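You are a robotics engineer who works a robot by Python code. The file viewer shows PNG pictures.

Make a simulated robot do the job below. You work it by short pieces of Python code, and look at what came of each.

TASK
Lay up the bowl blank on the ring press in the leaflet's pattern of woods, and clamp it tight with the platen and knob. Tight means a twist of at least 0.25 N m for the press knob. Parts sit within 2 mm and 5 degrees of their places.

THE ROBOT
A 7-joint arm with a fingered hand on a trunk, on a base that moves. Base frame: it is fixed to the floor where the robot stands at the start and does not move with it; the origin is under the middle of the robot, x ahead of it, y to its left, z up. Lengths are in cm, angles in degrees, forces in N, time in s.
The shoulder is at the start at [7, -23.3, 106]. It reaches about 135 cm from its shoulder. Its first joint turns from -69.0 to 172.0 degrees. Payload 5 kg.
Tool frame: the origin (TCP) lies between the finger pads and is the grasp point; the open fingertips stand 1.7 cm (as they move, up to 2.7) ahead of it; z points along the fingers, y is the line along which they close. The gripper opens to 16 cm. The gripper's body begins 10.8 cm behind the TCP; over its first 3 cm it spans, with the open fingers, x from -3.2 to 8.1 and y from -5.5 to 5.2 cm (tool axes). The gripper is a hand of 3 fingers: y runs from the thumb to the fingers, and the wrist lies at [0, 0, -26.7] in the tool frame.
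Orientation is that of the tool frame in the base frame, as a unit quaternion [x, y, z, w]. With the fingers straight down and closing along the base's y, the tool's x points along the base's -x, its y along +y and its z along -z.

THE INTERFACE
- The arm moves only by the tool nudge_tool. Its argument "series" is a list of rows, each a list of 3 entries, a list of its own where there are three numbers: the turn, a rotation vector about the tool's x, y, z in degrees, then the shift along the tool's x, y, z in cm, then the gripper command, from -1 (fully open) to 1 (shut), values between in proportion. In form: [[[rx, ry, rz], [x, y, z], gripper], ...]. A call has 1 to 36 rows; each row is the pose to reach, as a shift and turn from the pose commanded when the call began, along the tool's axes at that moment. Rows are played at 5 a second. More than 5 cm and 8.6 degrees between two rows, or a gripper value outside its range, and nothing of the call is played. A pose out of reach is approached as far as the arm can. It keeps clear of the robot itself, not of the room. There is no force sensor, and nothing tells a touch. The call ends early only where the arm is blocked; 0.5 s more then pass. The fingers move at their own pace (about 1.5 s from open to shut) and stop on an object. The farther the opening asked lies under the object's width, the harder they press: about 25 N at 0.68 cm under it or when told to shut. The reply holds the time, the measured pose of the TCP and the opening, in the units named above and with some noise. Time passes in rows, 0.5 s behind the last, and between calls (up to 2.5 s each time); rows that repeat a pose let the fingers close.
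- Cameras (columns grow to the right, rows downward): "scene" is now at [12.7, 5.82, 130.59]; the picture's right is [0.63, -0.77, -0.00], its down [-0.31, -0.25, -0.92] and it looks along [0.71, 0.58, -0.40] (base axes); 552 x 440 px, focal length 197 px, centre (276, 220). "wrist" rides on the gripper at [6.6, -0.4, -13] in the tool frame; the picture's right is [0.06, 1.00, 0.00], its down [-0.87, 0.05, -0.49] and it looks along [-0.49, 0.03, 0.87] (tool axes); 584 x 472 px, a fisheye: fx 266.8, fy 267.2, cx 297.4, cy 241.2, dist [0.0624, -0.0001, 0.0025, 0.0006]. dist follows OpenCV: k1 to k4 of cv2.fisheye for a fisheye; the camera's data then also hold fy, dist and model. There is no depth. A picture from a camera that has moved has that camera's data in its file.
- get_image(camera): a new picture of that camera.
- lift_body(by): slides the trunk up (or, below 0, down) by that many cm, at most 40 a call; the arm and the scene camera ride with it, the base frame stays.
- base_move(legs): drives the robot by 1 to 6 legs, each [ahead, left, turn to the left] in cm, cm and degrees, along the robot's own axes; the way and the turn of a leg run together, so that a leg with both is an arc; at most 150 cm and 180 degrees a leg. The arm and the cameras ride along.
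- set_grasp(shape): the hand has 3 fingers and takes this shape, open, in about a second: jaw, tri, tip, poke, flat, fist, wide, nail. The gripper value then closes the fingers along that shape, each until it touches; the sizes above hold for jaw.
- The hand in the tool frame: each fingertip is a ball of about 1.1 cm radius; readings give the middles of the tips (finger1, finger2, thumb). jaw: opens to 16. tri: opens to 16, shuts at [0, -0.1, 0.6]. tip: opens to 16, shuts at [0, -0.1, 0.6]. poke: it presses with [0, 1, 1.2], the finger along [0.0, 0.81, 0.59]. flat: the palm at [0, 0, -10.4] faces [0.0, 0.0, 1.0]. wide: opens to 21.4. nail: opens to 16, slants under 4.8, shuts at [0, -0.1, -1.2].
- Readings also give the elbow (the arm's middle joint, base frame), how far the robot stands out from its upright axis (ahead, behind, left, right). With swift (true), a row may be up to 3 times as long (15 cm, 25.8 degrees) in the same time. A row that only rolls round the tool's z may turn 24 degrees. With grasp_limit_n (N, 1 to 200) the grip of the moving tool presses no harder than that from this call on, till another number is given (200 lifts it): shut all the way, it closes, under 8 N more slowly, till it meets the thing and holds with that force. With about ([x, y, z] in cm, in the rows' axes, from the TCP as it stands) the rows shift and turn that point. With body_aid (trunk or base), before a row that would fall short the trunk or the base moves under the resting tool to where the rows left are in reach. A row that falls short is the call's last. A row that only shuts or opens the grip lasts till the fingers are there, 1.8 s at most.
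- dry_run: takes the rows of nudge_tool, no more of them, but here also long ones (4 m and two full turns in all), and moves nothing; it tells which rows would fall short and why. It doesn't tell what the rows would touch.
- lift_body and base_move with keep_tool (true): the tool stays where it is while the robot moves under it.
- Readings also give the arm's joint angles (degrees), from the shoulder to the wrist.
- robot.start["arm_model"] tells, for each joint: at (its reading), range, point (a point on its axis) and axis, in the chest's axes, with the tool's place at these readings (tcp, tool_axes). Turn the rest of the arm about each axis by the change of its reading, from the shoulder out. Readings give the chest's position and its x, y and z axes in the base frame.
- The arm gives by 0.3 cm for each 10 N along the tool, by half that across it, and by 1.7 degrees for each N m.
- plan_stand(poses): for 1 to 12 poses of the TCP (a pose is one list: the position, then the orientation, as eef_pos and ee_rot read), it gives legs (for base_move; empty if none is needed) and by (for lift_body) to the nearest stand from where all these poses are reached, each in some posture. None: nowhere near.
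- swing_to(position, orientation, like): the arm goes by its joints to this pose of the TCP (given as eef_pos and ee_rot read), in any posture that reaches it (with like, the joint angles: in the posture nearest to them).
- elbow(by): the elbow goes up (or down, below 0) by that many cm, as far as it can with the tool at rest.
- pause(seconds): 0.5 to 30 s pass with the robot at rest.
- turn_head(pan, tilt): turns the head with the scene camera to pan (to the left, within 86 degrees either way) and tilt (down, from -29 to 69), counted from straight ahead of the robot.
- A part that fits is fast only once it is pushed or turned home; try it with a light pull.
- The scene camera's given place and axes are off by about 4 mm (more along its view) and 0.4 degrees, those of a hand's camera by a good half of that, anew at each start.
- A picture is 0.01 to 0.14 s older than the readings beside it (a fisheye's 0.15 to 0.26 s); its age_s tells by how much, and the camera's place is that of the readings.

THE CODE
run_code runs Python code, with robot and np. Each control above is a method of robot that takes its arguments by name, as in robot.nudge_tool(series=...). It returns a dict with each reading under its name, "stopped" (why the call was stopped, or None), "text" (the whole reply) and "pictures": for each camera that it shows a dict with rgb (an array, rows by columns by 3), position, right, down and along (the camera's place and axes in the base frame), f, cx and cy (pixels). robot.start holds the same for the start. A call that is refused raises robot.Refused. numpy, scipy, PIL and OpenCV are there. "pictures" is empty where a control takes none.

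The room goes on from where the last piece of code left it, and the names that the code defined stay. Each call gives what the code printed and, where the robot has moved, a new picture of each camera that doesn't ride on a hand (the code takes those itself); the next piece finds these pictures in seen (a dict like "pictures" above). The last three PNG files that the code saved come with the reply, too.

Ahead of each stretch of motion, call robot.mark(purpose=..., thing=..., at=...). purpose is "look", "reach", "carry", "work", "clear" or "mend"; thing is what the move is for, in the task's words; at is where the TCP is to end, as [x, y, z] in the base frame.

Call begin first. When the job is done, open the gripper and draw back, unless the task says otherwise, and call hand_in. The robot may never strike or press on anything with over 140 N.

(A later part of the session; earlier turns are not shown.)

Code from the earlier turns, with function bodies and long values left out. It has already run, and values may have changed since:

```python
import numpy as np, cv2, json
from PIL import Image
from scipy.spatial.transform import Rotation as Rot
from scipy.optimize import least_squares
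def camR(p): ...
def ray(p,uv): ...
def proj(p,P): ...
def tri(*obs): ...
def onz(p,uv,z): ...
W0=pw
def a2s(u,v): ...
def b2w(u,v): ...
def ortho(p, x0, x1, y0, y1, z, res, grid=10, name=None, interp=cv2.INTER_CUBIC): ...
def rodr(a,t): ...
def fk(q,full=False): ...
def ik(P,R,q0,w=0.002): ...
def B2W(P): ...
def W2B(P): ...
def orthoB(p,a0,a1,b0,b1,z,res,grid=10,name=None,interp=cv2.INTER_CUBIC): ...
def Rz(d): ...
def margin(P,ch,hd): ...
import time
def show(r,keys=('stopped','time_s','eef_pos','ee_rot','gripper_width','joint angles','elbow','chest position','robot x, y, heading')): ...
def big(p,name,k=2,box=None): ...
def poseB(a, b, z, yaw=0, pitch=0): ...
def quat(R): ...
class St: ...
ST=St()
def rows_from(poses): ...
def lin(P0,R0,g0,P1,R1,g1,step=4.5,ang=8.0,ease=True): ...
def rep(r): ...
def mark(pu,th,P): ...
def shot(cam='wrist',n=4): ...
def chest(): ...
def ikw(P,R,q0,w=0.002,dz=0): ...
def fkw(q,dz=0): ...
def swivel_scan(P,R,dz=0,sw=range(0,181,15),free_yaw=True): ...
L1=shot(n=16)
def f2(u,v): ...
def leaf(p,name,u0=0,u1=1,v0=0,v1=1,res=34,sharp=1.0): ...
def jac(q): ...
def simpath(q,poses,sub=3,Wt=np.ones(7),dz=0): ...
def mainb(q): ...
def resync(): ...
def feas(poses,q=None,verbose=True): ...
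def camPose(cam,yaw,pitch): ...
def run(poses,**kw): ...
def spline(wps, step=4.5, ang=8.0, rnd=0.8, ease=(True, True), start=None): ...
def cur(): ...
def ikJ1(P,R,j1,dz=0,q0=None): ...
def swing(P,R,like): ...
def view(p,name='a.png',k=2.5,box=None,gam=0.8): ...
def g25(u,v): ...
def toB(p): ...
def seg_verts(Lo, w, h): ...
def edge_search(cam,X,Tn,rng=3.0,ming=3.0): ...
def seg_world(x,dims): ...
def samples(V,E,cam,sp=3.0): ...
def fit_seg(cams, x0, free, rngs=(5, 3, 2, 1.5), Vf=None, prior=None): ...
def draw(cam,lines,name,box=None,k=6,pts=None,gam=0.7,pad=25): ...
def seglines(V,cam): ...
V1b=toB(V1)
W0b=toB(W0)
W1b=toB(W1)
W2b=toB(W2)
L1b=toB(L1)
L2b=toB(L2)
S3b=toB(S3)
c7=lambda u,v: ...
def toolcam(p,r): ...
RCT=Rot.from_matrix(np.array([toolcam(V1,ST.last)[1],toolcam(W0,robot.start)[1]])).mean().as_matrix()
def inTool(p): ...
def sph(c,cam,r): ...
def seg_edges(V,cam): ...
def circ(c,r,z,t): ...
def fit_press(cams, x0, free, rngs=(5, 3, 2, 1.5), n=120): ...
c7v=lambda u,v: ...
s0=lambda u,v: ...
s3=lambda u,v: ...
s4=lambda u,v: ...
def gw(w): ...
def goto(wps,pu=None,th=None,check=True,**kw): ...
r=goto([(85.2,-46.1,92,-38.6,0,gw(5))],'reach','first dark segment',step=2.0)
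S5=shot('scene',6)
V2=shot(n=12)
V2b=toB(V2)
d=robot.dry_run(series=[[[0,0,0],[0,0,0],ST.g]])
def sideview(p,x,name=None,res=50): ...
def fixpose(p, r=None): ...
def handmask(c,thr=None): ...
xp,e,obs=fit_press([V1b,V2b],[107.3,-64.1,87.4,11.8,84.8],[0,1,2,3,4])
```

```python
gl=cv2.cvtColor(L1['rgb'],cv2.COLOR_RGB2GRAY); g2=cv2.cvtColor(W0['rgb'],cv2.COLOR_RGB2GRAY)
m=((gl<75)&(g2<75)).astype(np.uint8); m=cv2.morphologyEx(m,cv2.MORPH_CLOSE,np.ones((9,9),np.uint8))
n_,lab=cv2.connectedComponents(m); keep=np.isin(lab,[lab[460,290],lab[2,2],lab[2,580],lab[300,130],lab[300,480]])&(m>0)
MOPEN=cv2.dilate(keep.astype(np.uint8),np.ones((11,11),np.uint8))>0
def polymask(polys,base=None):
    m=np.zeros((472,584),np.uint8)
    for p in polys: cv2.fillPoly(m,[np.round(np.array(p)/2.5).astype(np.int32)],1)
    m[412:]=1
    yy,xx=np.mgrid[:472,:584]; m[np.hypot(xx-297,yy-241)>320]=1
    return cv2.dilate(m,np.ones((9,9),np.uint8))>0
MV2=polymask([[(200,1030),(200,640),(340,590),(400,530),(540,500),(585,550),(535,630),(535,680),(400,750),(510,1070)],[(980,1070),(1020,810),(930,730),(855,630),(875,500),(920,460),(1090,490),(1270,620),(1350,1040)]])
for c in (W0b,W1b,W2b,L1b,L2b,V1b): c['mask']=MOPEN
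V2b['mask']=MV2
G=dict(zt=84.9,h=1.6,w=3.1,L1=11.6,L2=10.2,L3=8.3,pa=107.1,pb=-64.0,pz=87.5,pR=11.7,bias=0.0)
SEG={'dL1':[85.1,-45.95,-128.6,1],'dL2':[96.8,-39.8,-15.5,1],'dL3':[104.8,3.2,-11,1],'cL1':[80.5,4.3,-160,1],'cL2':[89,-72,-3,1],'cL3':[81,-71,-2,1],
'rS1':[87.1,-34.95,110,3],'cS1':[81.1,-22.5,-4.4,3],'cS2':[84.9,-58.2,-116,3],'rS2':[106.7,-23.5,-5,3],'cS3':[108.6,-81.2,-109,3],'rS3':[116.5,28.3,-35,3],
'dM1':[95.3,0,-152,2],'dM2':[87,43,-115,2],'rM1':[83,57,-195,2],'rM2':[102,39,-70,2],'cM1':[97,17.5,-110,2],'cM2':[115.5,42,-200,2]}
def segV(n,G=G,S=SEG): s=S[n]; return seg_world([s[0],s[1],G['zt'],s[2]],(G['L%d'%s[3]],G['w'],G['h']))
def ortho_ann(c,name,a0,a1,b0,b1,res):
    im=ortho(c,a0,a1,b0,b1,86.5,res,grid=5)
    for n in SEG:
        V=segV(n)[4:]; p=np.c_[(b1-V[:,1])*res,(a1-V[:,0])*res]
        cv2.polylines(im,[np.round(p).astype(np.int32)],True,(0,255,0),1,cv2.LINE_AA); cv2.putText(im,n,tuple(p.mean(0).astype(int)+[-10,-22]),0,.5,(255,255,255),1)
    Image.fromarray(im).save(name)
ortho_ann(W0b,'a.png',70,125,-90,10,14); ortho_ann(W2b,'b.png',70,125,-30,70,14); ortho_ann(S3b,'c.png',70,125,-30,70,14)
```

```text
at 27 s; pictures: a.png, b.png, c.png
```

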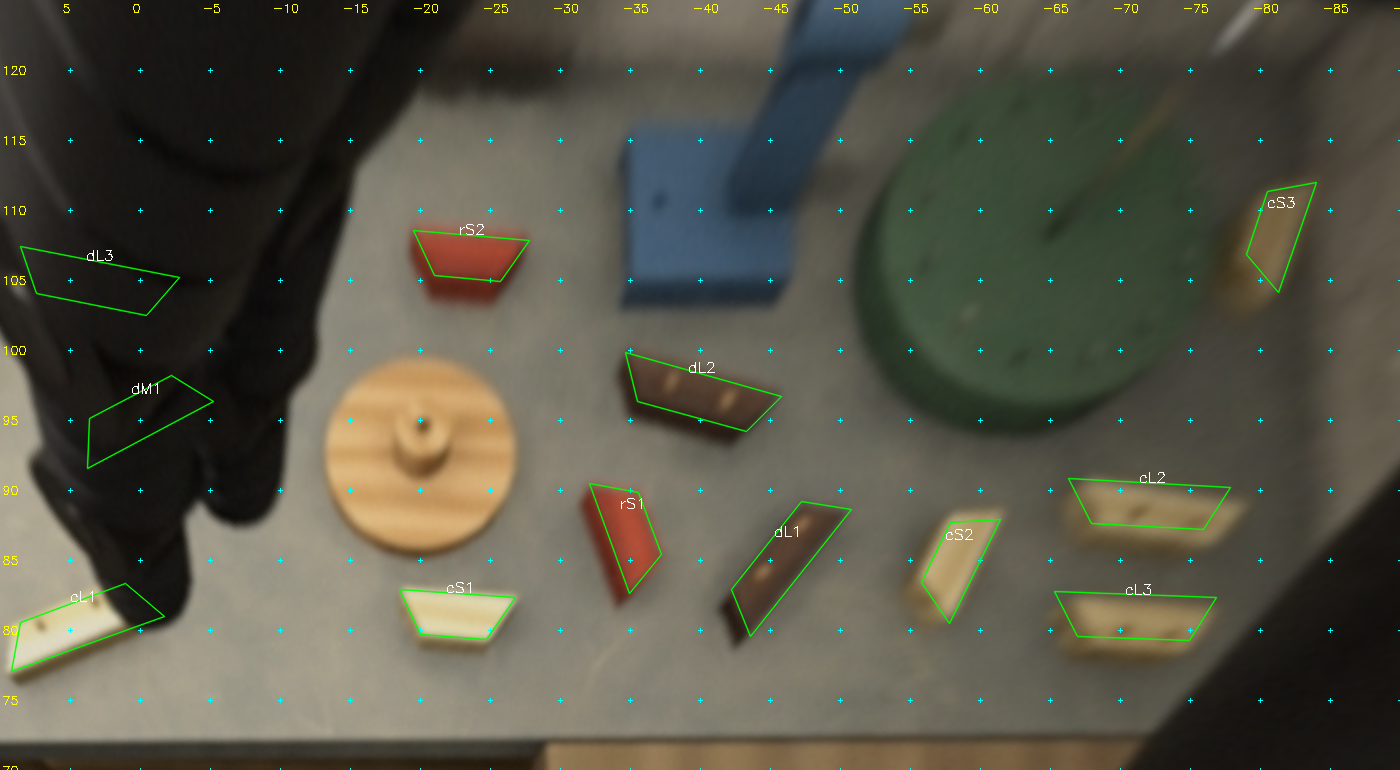

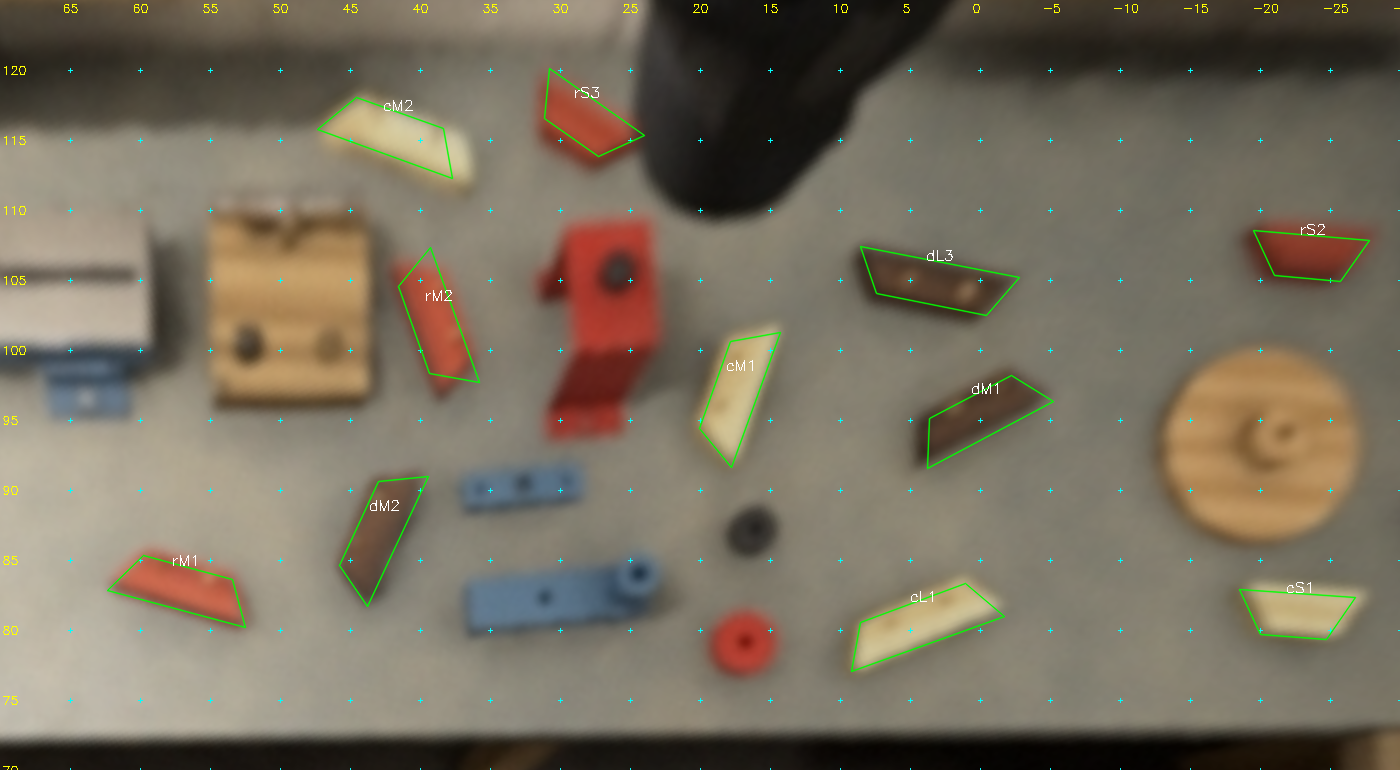

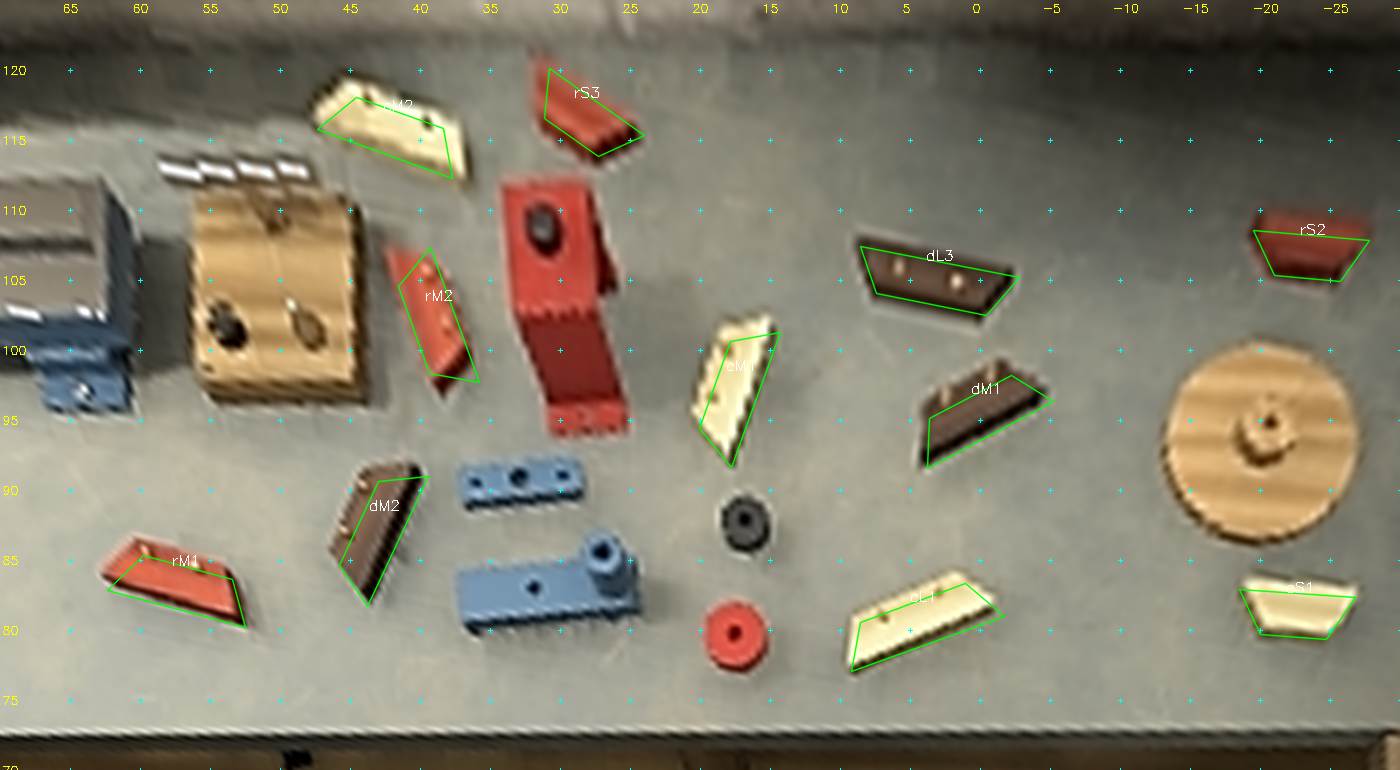

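```python
SEG['rM2']=[102,39.2,110,2]; SEG['cM2']=[115.3,41.5,-200,2]; SEG['cL2']=[88.5,-72.5,-7,1]; SEG['cL3']=[80.8,-71.2,-2,1]; SEG['rS3']=[116.2,28.4,-35,3]
G=dict(zt=84.9,h1=1.7,h2=1.9,h3=1.9,w1=3.1,w2=3.2,w3=3.2,L1=11.6,L2=10.4,L3=8.4,pa=107.1,pb=-64.0,pz=87.5,pR=11.7,bias=0.0)
def dims(k,G_=None): G_=G_ or G; return (G_['L%d'%k],G_['w%d'%k],G_['h%d'%k])
def segV(n,G_=None,S=None): G_=G_ or G; s=(S or SEG)[n]; return seg_world([s[0],s[1],G_['zt'],s[2]],dims(s[3],G_))
EXT=np.zeros(6)
def adj(c,ext,dp):
    # ext: shift (tool axes) and turn (camera axes, degrees) of the mount; dp: this picture's own pose error
    q=dict(c); Rc=camR(c); Rt=Rc@RCT.T
    Rn=Rot.from_rotvec(np.radians(dp[3:])).as_matrix()@Rc@Rot.from_rotvec(np.radians(ext[3:])).as_matrix()
    q['position']=c['position']+Rt@ext[:3]+dp[:3]; q['right'],q['down'],q['along']=Rn[:,0],Rn[:,1],Rn[:,2]; return q
def bundle(IM,gfree,rngs=(4,2.5,2,1.5),sig=0.6):
    global EXT
    names=sorted({n for c,ns in IM for n in ns if n!='press'}); nG=len(gfree)
    for c,_ in IM: c.setdefault('dp',np.zeros(6))
    t=np.linspace(0,2*np.pi,120,endpoint=False); Tn=np.c_[-np.sin(t),np.cos(t),0*t]
    for rg in rngs:
        obs=[]
        for k,(c0,ns) in enumerate(IM):
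            c=adj(c0,EXT,c0['dp'])
            for n in ns:
                if n=='press':
                    cc=(G['pa'],G['pb'])
                    for zk in ('pz','zt'):
                        X=circ(cc,G['pR'],G[zk],t); facing=((c['position'][:2]-X[:,:2])*np.c_[np.cos(t),np.sin(t)]).sum(1)
                        m,nr,ok,g=edge_search(c,X,Tn,rg,1.5)
                        wd=np.abs(np.einsum('ij,ij->i',proj(c,circ(cc,G['pR'],G['pz'],t))-proj(c,circ(cc,G['pR'],G['zt'],t)),nr))
                        ok&=((facing>0)&(wd>5))|((facing<0)&(zk=='pz'))
                        obs.append((k,n,zk,t[ok],None,m[ok],nr[ok],np.minimum(1,g[ok]/6)*0.7,None))
                else:
                    V=segV(n); I,J,tt=samples(V,seg_edges(V,c),c); m,nr,ok,g=edge_search(c,V[I]*(1-tt)+V[J]*tt,V[J]-V[I],rg)
                    sg=np.sign(((m-proj(c,V.mean(0)))*nr).sum(1))
                    sil=np.abs(np.array([((proj(c,V)-mm)@nn*s_).max() for mm,nn,s_ in zip(m,nr,sg)]))<3
                    obs.append((k,n,I[ok],J[ok],tt[ok],m[ok],nr[ok],np.minimum(1,g[ok]/10),(sg*sil)[ok]))
        x0=np.r_[[G[k] for k in gfree],EXT,np.ravel([SEG[n][:3] for n in names]),np.ravel([c['dp'] for c,_ in IM])]
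        def unpack(x):
            G_=dict(G); G_.update(zip(gfree,x[:nG])); ext=x[nG:nG+6]; o=nG+6
            S={n:[*x[o+3*i:o+3*i+3],SEG[n][3]] for i,n in enumerate(names)}; dp=x[o+3*len(names):].reshape(-1,6); return G_,ext,S,dp
        def f(x):
            G_,ext,S,dp=unpack(x); cs=[adj(c,ext,dp[k]) for k,(c,_) in enumerate(IM)]; Vs={n:segV(n,G_,S) for n in names}; r=[]
            for k,n,I,J,tt,m,nr,w,sg in obs:
                if n=='press': r.append(((proj(cs[k],circ((G_['pa'],G_['pb']),G_['pR'],G_[I],J))-m)*nr).sum(1)*w)
                else: V=Vs[n]; r.append((((proj(cs[k],V[I]*(1-tt)+V[J]*tt)-m)*nr).sum(1)+sg*G_['bias'])*w)
            r=np.concatenate(r); s_=0.3*rg; r=np.sign(r)*np.sqrt(np.log1p((r/s_)**2))*s_/sig
            return np.r_[r,ext[:3]/0.2,ext[3:]/0.23,(dp[:,:3]/0.06).ravel(),(dp[:,3:]/0.1).ravel()]
        rr=least_squares(f,x0,max_nfev=8); G_,EXT,S,dp=unpack(rr.x); G.update(G_); SEG.update(S)
        for k,(c,_) in enumerate(IM): c['dp']=dp[k].copy()
    sd=np.sqrt(np.diag(np.linalg.pinv(rr.jac.T@rr.jac)))
    print('rms',np.sqrt(np.mean(rr.fun**2))*sig); print({k:'%.2f±%.2f'%(G[k],s_) for k,s_ in zip(gfree,sd)}); print('ext',EXT,sd[nG:nG+6]); print(dp)
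IM=[(W0b,['press','dL1','dL2','rS1','rS2','cS1','cS2','cL2','cL3','cL1','cM1']),(W1b,['rM1','dM2','cM1','cL1','dM1','dL3']),(W2b,['rM1','dM2','cM1','cL1','dM1','dL3','rM2','cM2','rS3','cS1','rS2']),(L1b,['cM2','rS3']),(V1b,['press','dL1','dL2','rS1','cS1','cS2','rS2']),(V2b,['press','dL1','rS1','rS2'])]
t0=time.time(); bundle(IM,list(G)); print(time.time()-t0)
for n in SEG: print(n,np.array(SEG[n]))
```

```text
rms 0.229852418665827
{'zt': '85.11±0.16', 'h1': '1.55±0.03', 'h2': '1.43±0.09', 'h3': '1.63±0.02', 'w1': '3.07±0.02', 'w2': '3.34±0.06', 'w3': '3.23±0.02', 'L1': '11.55±0.05', 'L2': '10.38±0.11', 'L3': '8.43±0.03', 'pa': '106.83±0.20', 'pb': '-63.58±0.19', 'pz': '87.70±0.16', 'pR': '11.57±0.05', 'bias': '-0.06±0.06'}
ext [-0.1   0.11  0.11 -0.05 -0.02  0.02] [0.13 0.14 0.15 0.08 0.07 0.08]
[[ 0.02 -0.04  0.02 -0.04 -0.1   0.  ]
 [-0.01  0.01  0.02 -0.04 -0.06  0.04]
 [-0.01  0.01 -0.01  0.04  0.05 -0.06]
 [ 0.01 -0.01  0.   -0.02 -0.03 -0.03]
 [-0.    0.02 -0.03  0.04  0.03  0.01]
 [-0.02  0.01  0.    0.05  0.07  0.  ]]
20.58439350128174
dL1 [  85.14  -45.86 -128.65    1.  ]
dL2 [ 97.27 -39.78 -15.98   1.  ]
dL3 [104.69   3.57 -12.06   1.  ]
cL1 [  80.66    4.67 -156.42    1.  ]
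cL2 [ 88.64 -73.04  -9.17   1.  ]
cL3 [ 80.6  -71.94  -5.6    1.  ]
rS1 [ 87.15 -34.92 109.87   3.  ]
cS1 [ 81.22 -22.66  -4.39   3.  ]
cS2 [  85.47  -58.11 -116.33    3.  ]
rS2 [106.95 -23.47  -4.51   3.  ]
cS3 [ 108.6  -81.2 -109.     3. ]
rS3 [116.    28.74 -32.     3.  ]
dM1 [  95.71    0.51 -152.82    2.  ]
dM2 [  87.2    43.33 -112.73    2.  ]
rM1 [  83.3    57.05 -196.72    2.  ]
rM2 [101.82  38.81 106.31   2.  ]
cM1 [  97.26   17.64 -108.52    2.  ]
cM2 [ 115.85   41.62 -200.29    2.  ]
at 27 s; pictures: none, as the robot has not moved
```

```python
def hold(n,g=None):
    g=ST.g if g is None else g
    return [(ST.P.copy(),ST.R.copy(),g)]*n
s=SEG['dL1']; yaw=s[2]+90
path=spline([cur(),[s[0],s[1],86.85,yaw,0,gw(4.4)]],step=1.6,rnd=0.6)
mark('reach','first dark segment',path[-1][0])
r=run(path); rep(r); print(r['fingertips']); ST.yaw=yaw
V3=shot(n=8); view(V3,'a.png',gam=.6)
```

```text
t 28.7 B [ 85.22 -45.93  86.97] err [ 0.07 -0.08  0.12] rot [0.07 0.09 0.17] w 4.37 q [75.4, 103.7, -110.7, 112.0, -56.0, -9.4, 68.6] elb [ 55.15 -63.91 147.56] chz 146.25
[[1.58, 3.26, 0.59], [-1.55, 3.22, 0.55], [0.0, -3.28, 0.5]]
at 29 s; pictures: scene, a.png
```

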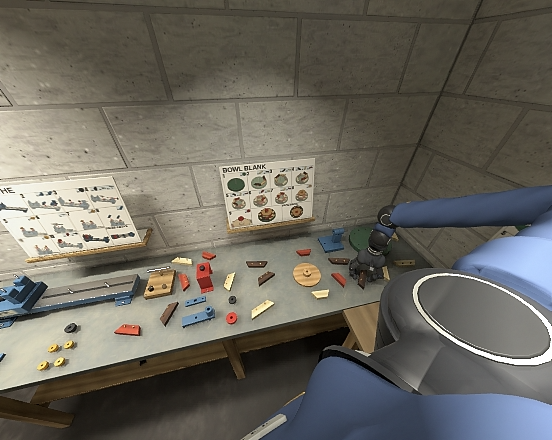

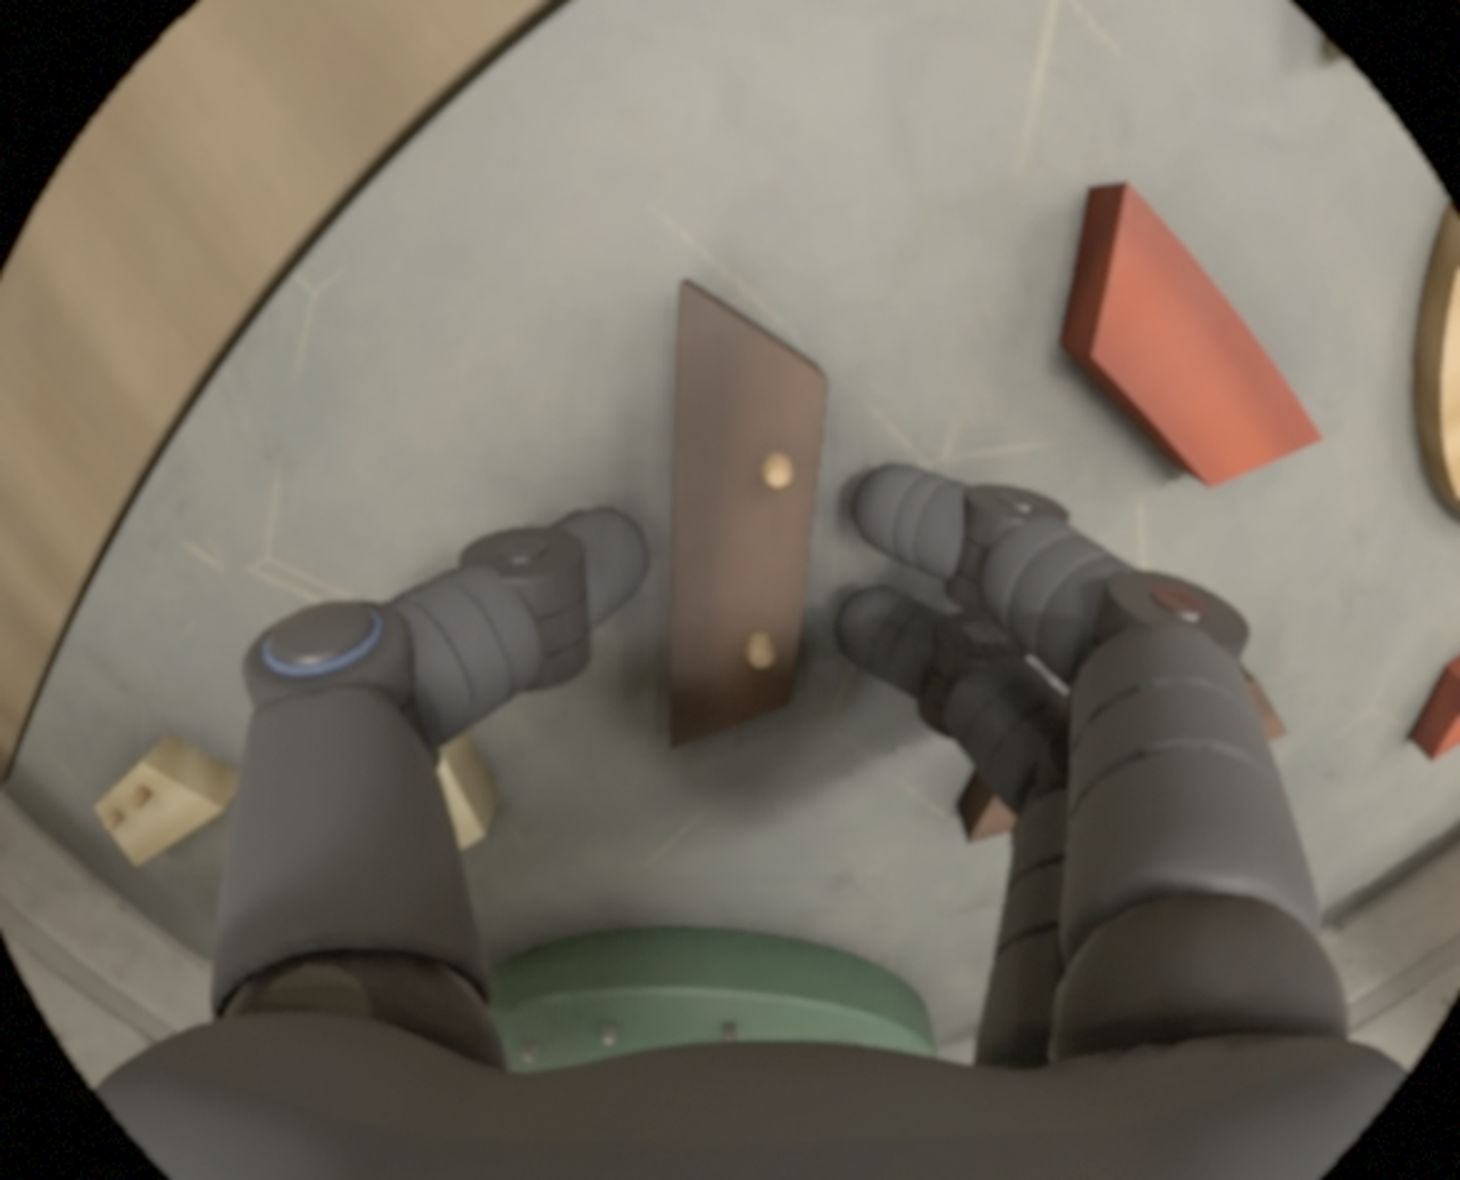

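```python
r=run(hold(1,1.0)); rep(r); print(r['text'])
V4=shot(n=8); view(V4,'a.png',gam=.6); sideview(V4,1.4,'b.png'); sideview(V4,2.7,'c.png');
for V in (V3,V4): print(V['cmdR'].T@(V['position']-V['cmdP']))
```

```text
t 29.6 B [ 85.22 -45.99  86.98] err [ 0.08 -0.14  0.13] rot [-0.01  0.16 -0.29] w 2.7 q [75.4, 103.6, -110.7, 111.8, -56.2, -9.4, 69.1] elb [ 55.23 -64.07 147.57] chz 146.25
time_s: 29.6
eef_pos: [94.49, 21.2, 86.98]
ee_rot: [-0.018, 1.0, -0.001, -0.001]
gripper_width: 2.7
shape: jaw
fingertips: [[1.44, 2.46, 0.64], [-1.54, 2.48, 0.59], [0.0, -2.54, 0.49]]
joint angles: [75.4, 103.6, -110.7, 111.8, -56.2, -9.4, 69.1]
elbow: [83.72, -12.12, 147.57]
joints allow a turn about the tool's z of: [100.0, -240.0]
trunk travel left (down, up): [-85.0, 9.0]
robot x, y, heading: [12.79, 21.77, 66.6]
stands out: [40.0, 28.0, 28.0, 87.1]
chest position: [13.74, 21.54, 146.25]
chest axes: [[0.4, 0.9165, -0.0008], [-0.9165, 0.4, 0.0065], [0.0063, -0.0019, 1.0]]
head pan, tilt: [-37.9, 38.1]
[  6.36  -0.46 -13.  ]
[  6.27  -0.37 -13.01]
at 30 s; pictures: scene, a.png, b.png, c.png
```

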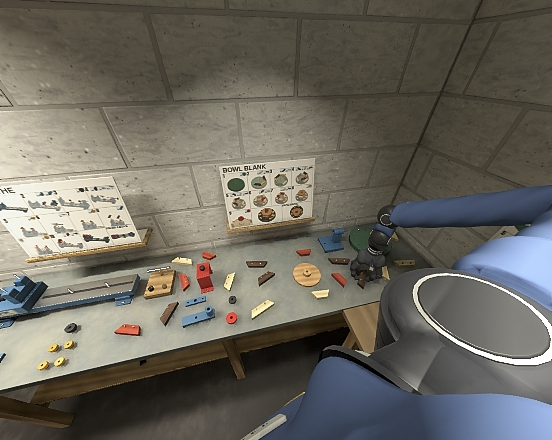

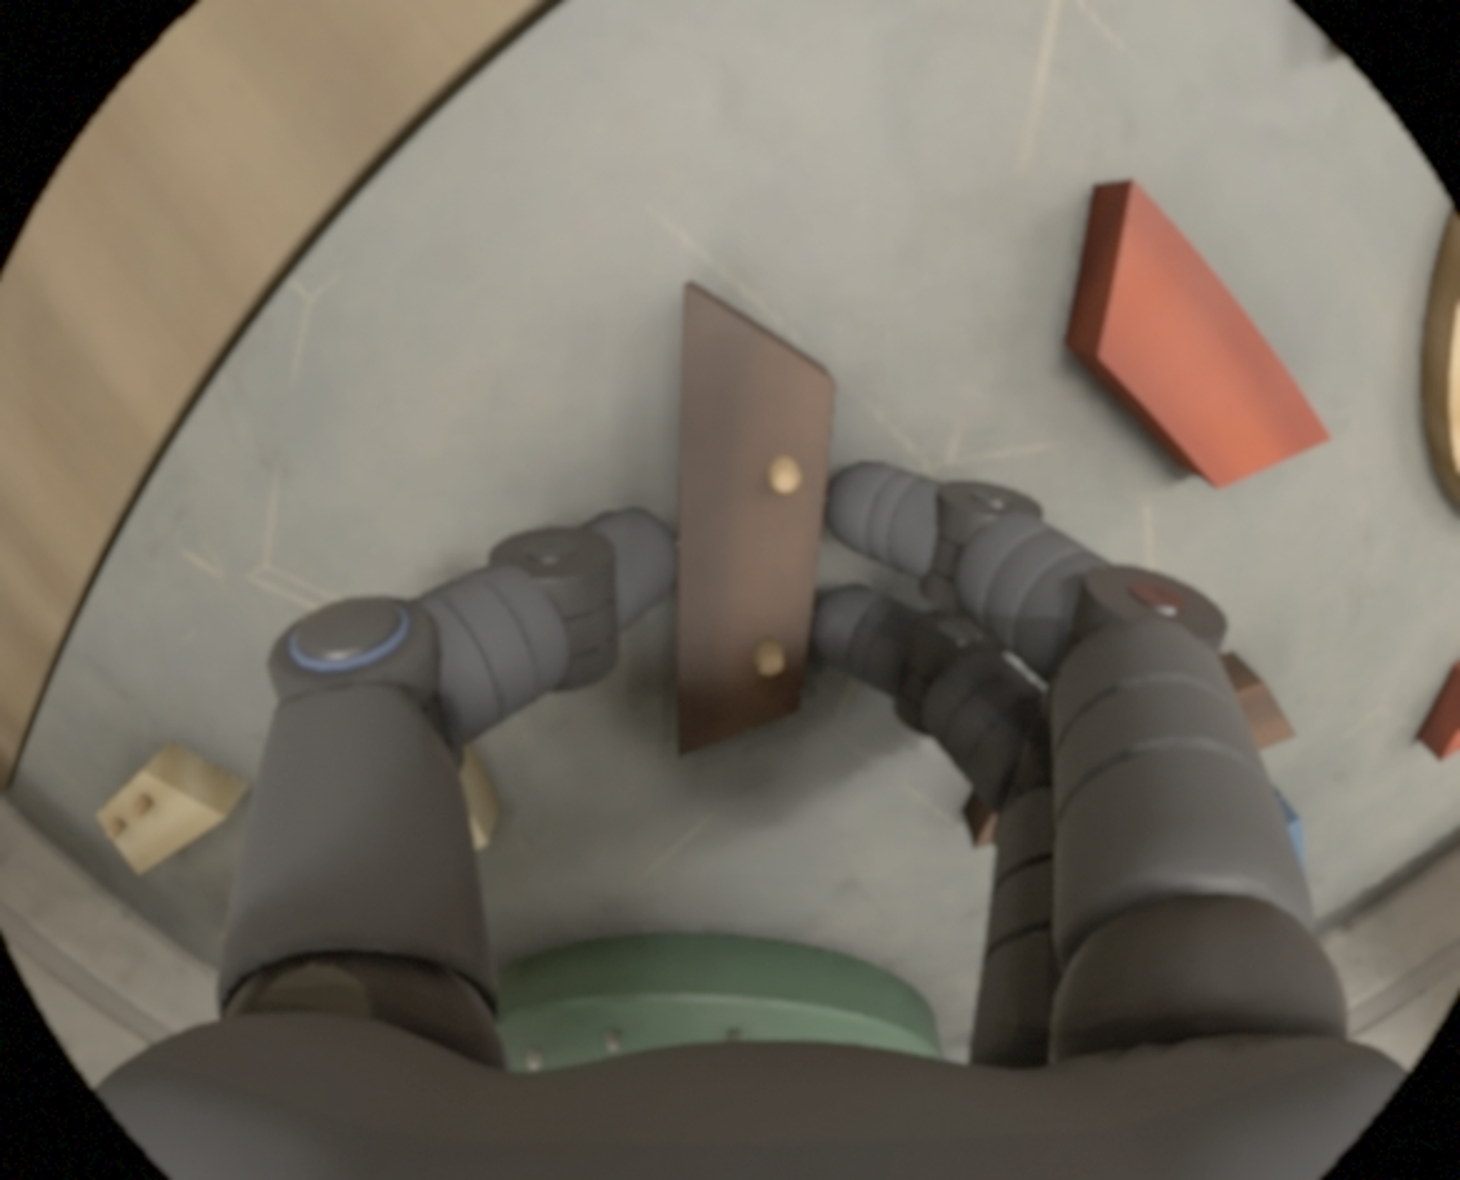

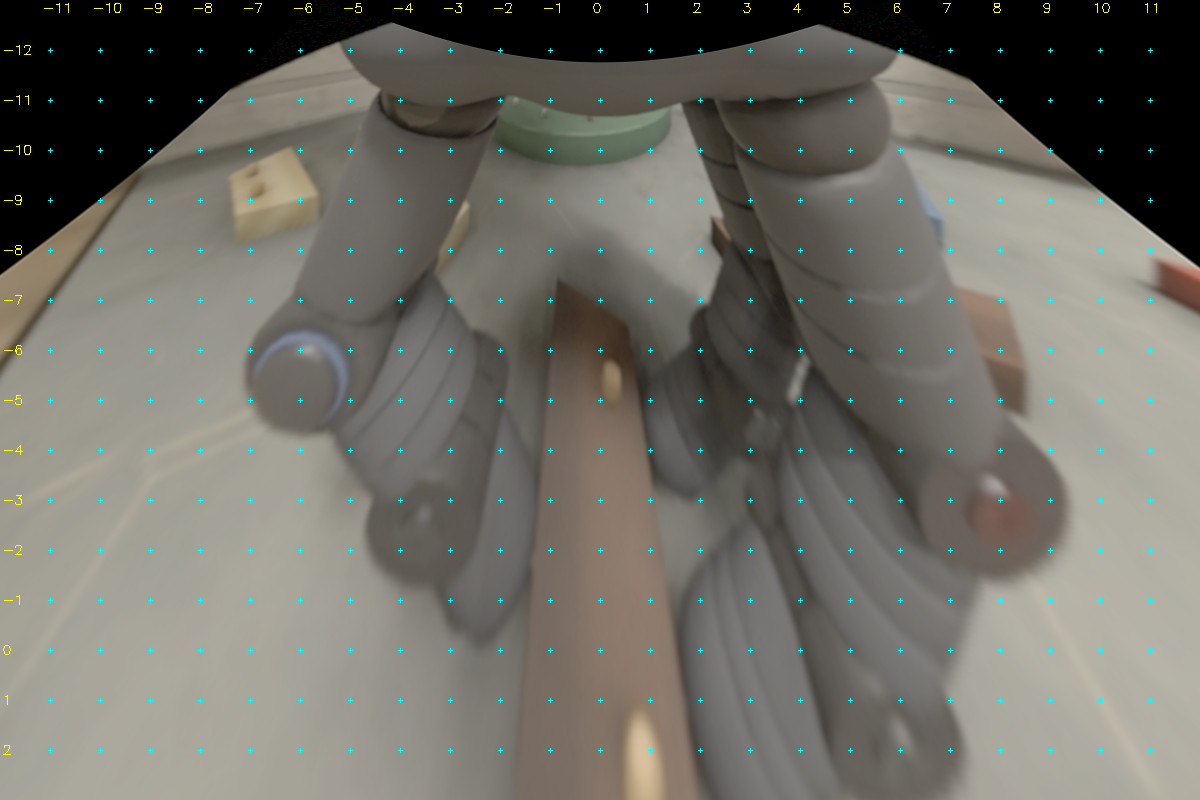

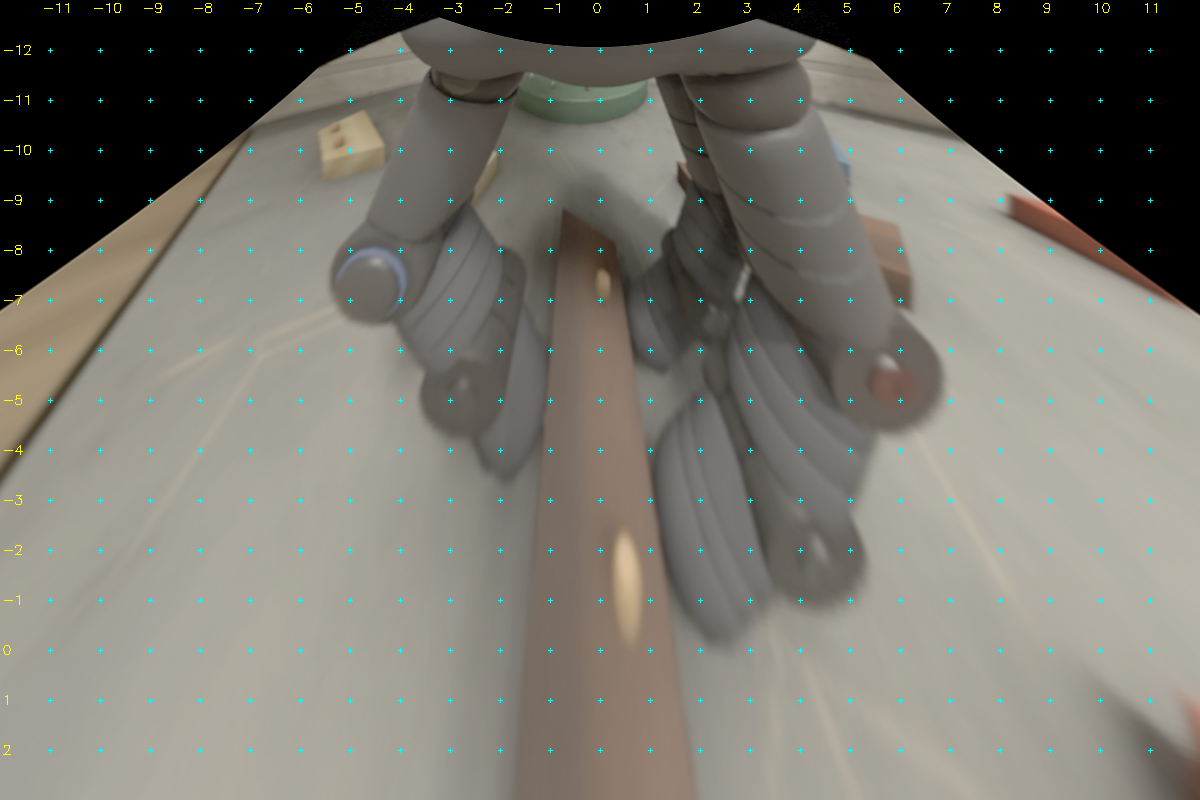

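```python
def goto(wps,pu=None,th=None,check=True,settle=1,**kw):
    sp={k:kw.pop(k) for k in ('step','ang','rnd') if k in kw}
    path=spline([cur()]+[list(w) for w in wps],**sp); path+=[path[-1]]*settle
    if check:
        d=robot.dry_run(series=rows_from(path[:36]))
        if 'every row is in reach' not in d['text']: print(d['text']); raise RuntimeError('dry run')
    if pu: mark(pu,th,path[-1][0])
    r=run(path,**kw); ST.yaw=wps[-1][3]; rep(r)
    if ST.bad: raise RuntimeError('short')
    return r
c=cur()
r=goto([(c[0],c[1],92.5,c[3]-3,0,1),(98.3,-63.6,92.8,-88,0,1),(98.3,-63.6,91.5,-90,0,1)],'carry','first dark segment',step=3.5,rnd=0.7)
H1=shot(n=12); view(H1,'a.png',gam=.6); print(r['fingertips'])
```

```text
t 32.3 B [ 98.37 -63.58  91.58] err [0.07 0.02 0.08] rot [ 0.1   0.05 -0.03] w 2.64 q [76.3, 99.8, -102.6, 83.0, -64.1, 5.1, 99.6] elb [ 58.63 -63.15 146.31] chz 145.68
[[1.66, 2.42, 0.63], [-1.49, 2.37, 0.63], [-0.03, -2.3, 0.47]]
at 32 s; pictures: scene, a.png
```

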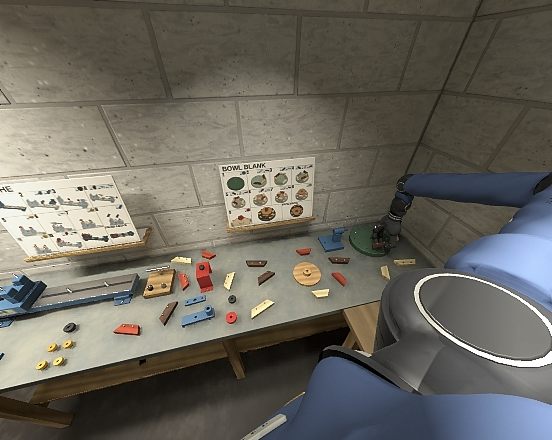

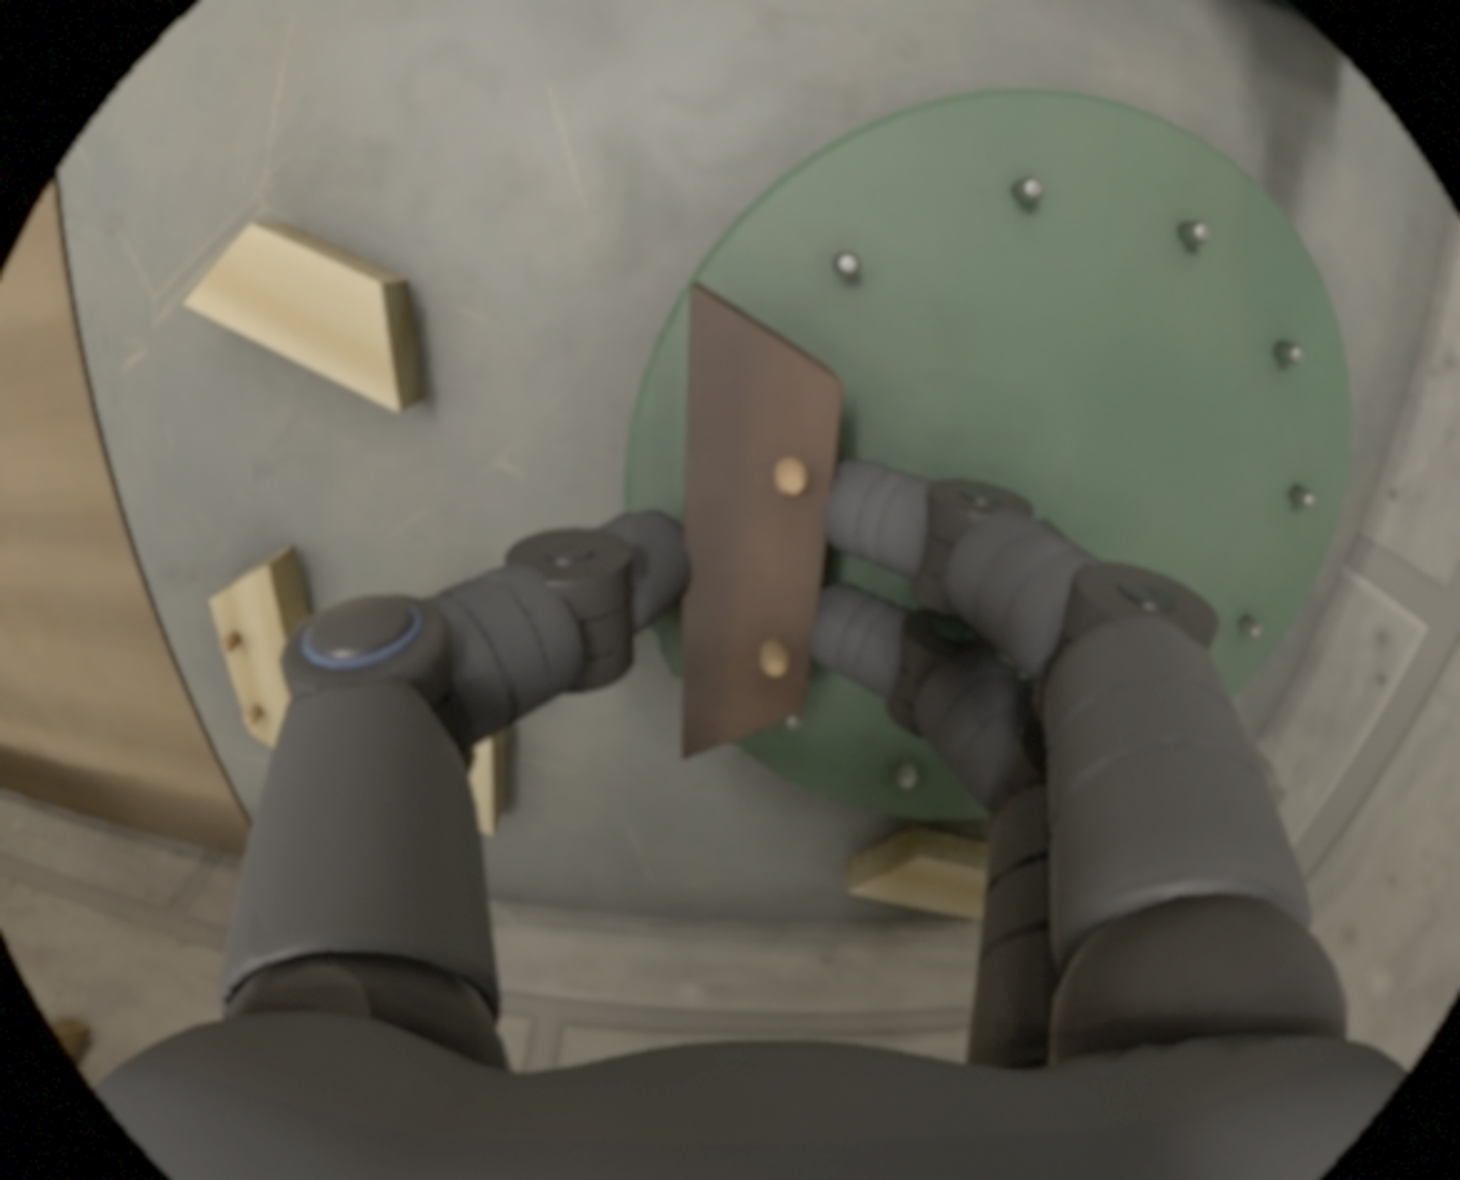

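```python
H1=shot(n=24); H1b=toB(H1)
def tile(p,uvs,r=14,k=12,gam=.7,cols=4):
    ims=[]
    for u,v in uvs:
        u=int(round(u));v=int(round(v)); im=p['rgb'][v-r:v+r,u-r:u+r].astype(float); im=(im-im.min())/(im.max()-im.min())*255
        ims.append(cv2.resize(im.astype(np.uint8),None,fx=k,fy=k,interpolation=cv2.INTER_CUBIC))
    while len(ims)%cols: ims.append(ims[0]*0)
    return np.vstack([np.hstack(ims[i:i+cols]) for i in range(0,len(ims),cols)])
uvs=[g25(*x) for x in [(848,264),(1030,189),(1198,232),(1293,353),(1305,498),(1252,628),(907,775),(792,720),(790,476),(773,660)]]
Image.fromarray(tile(H1,uvs)).save('a.png')
```

```text
at 32 s; pictures: a.png
```

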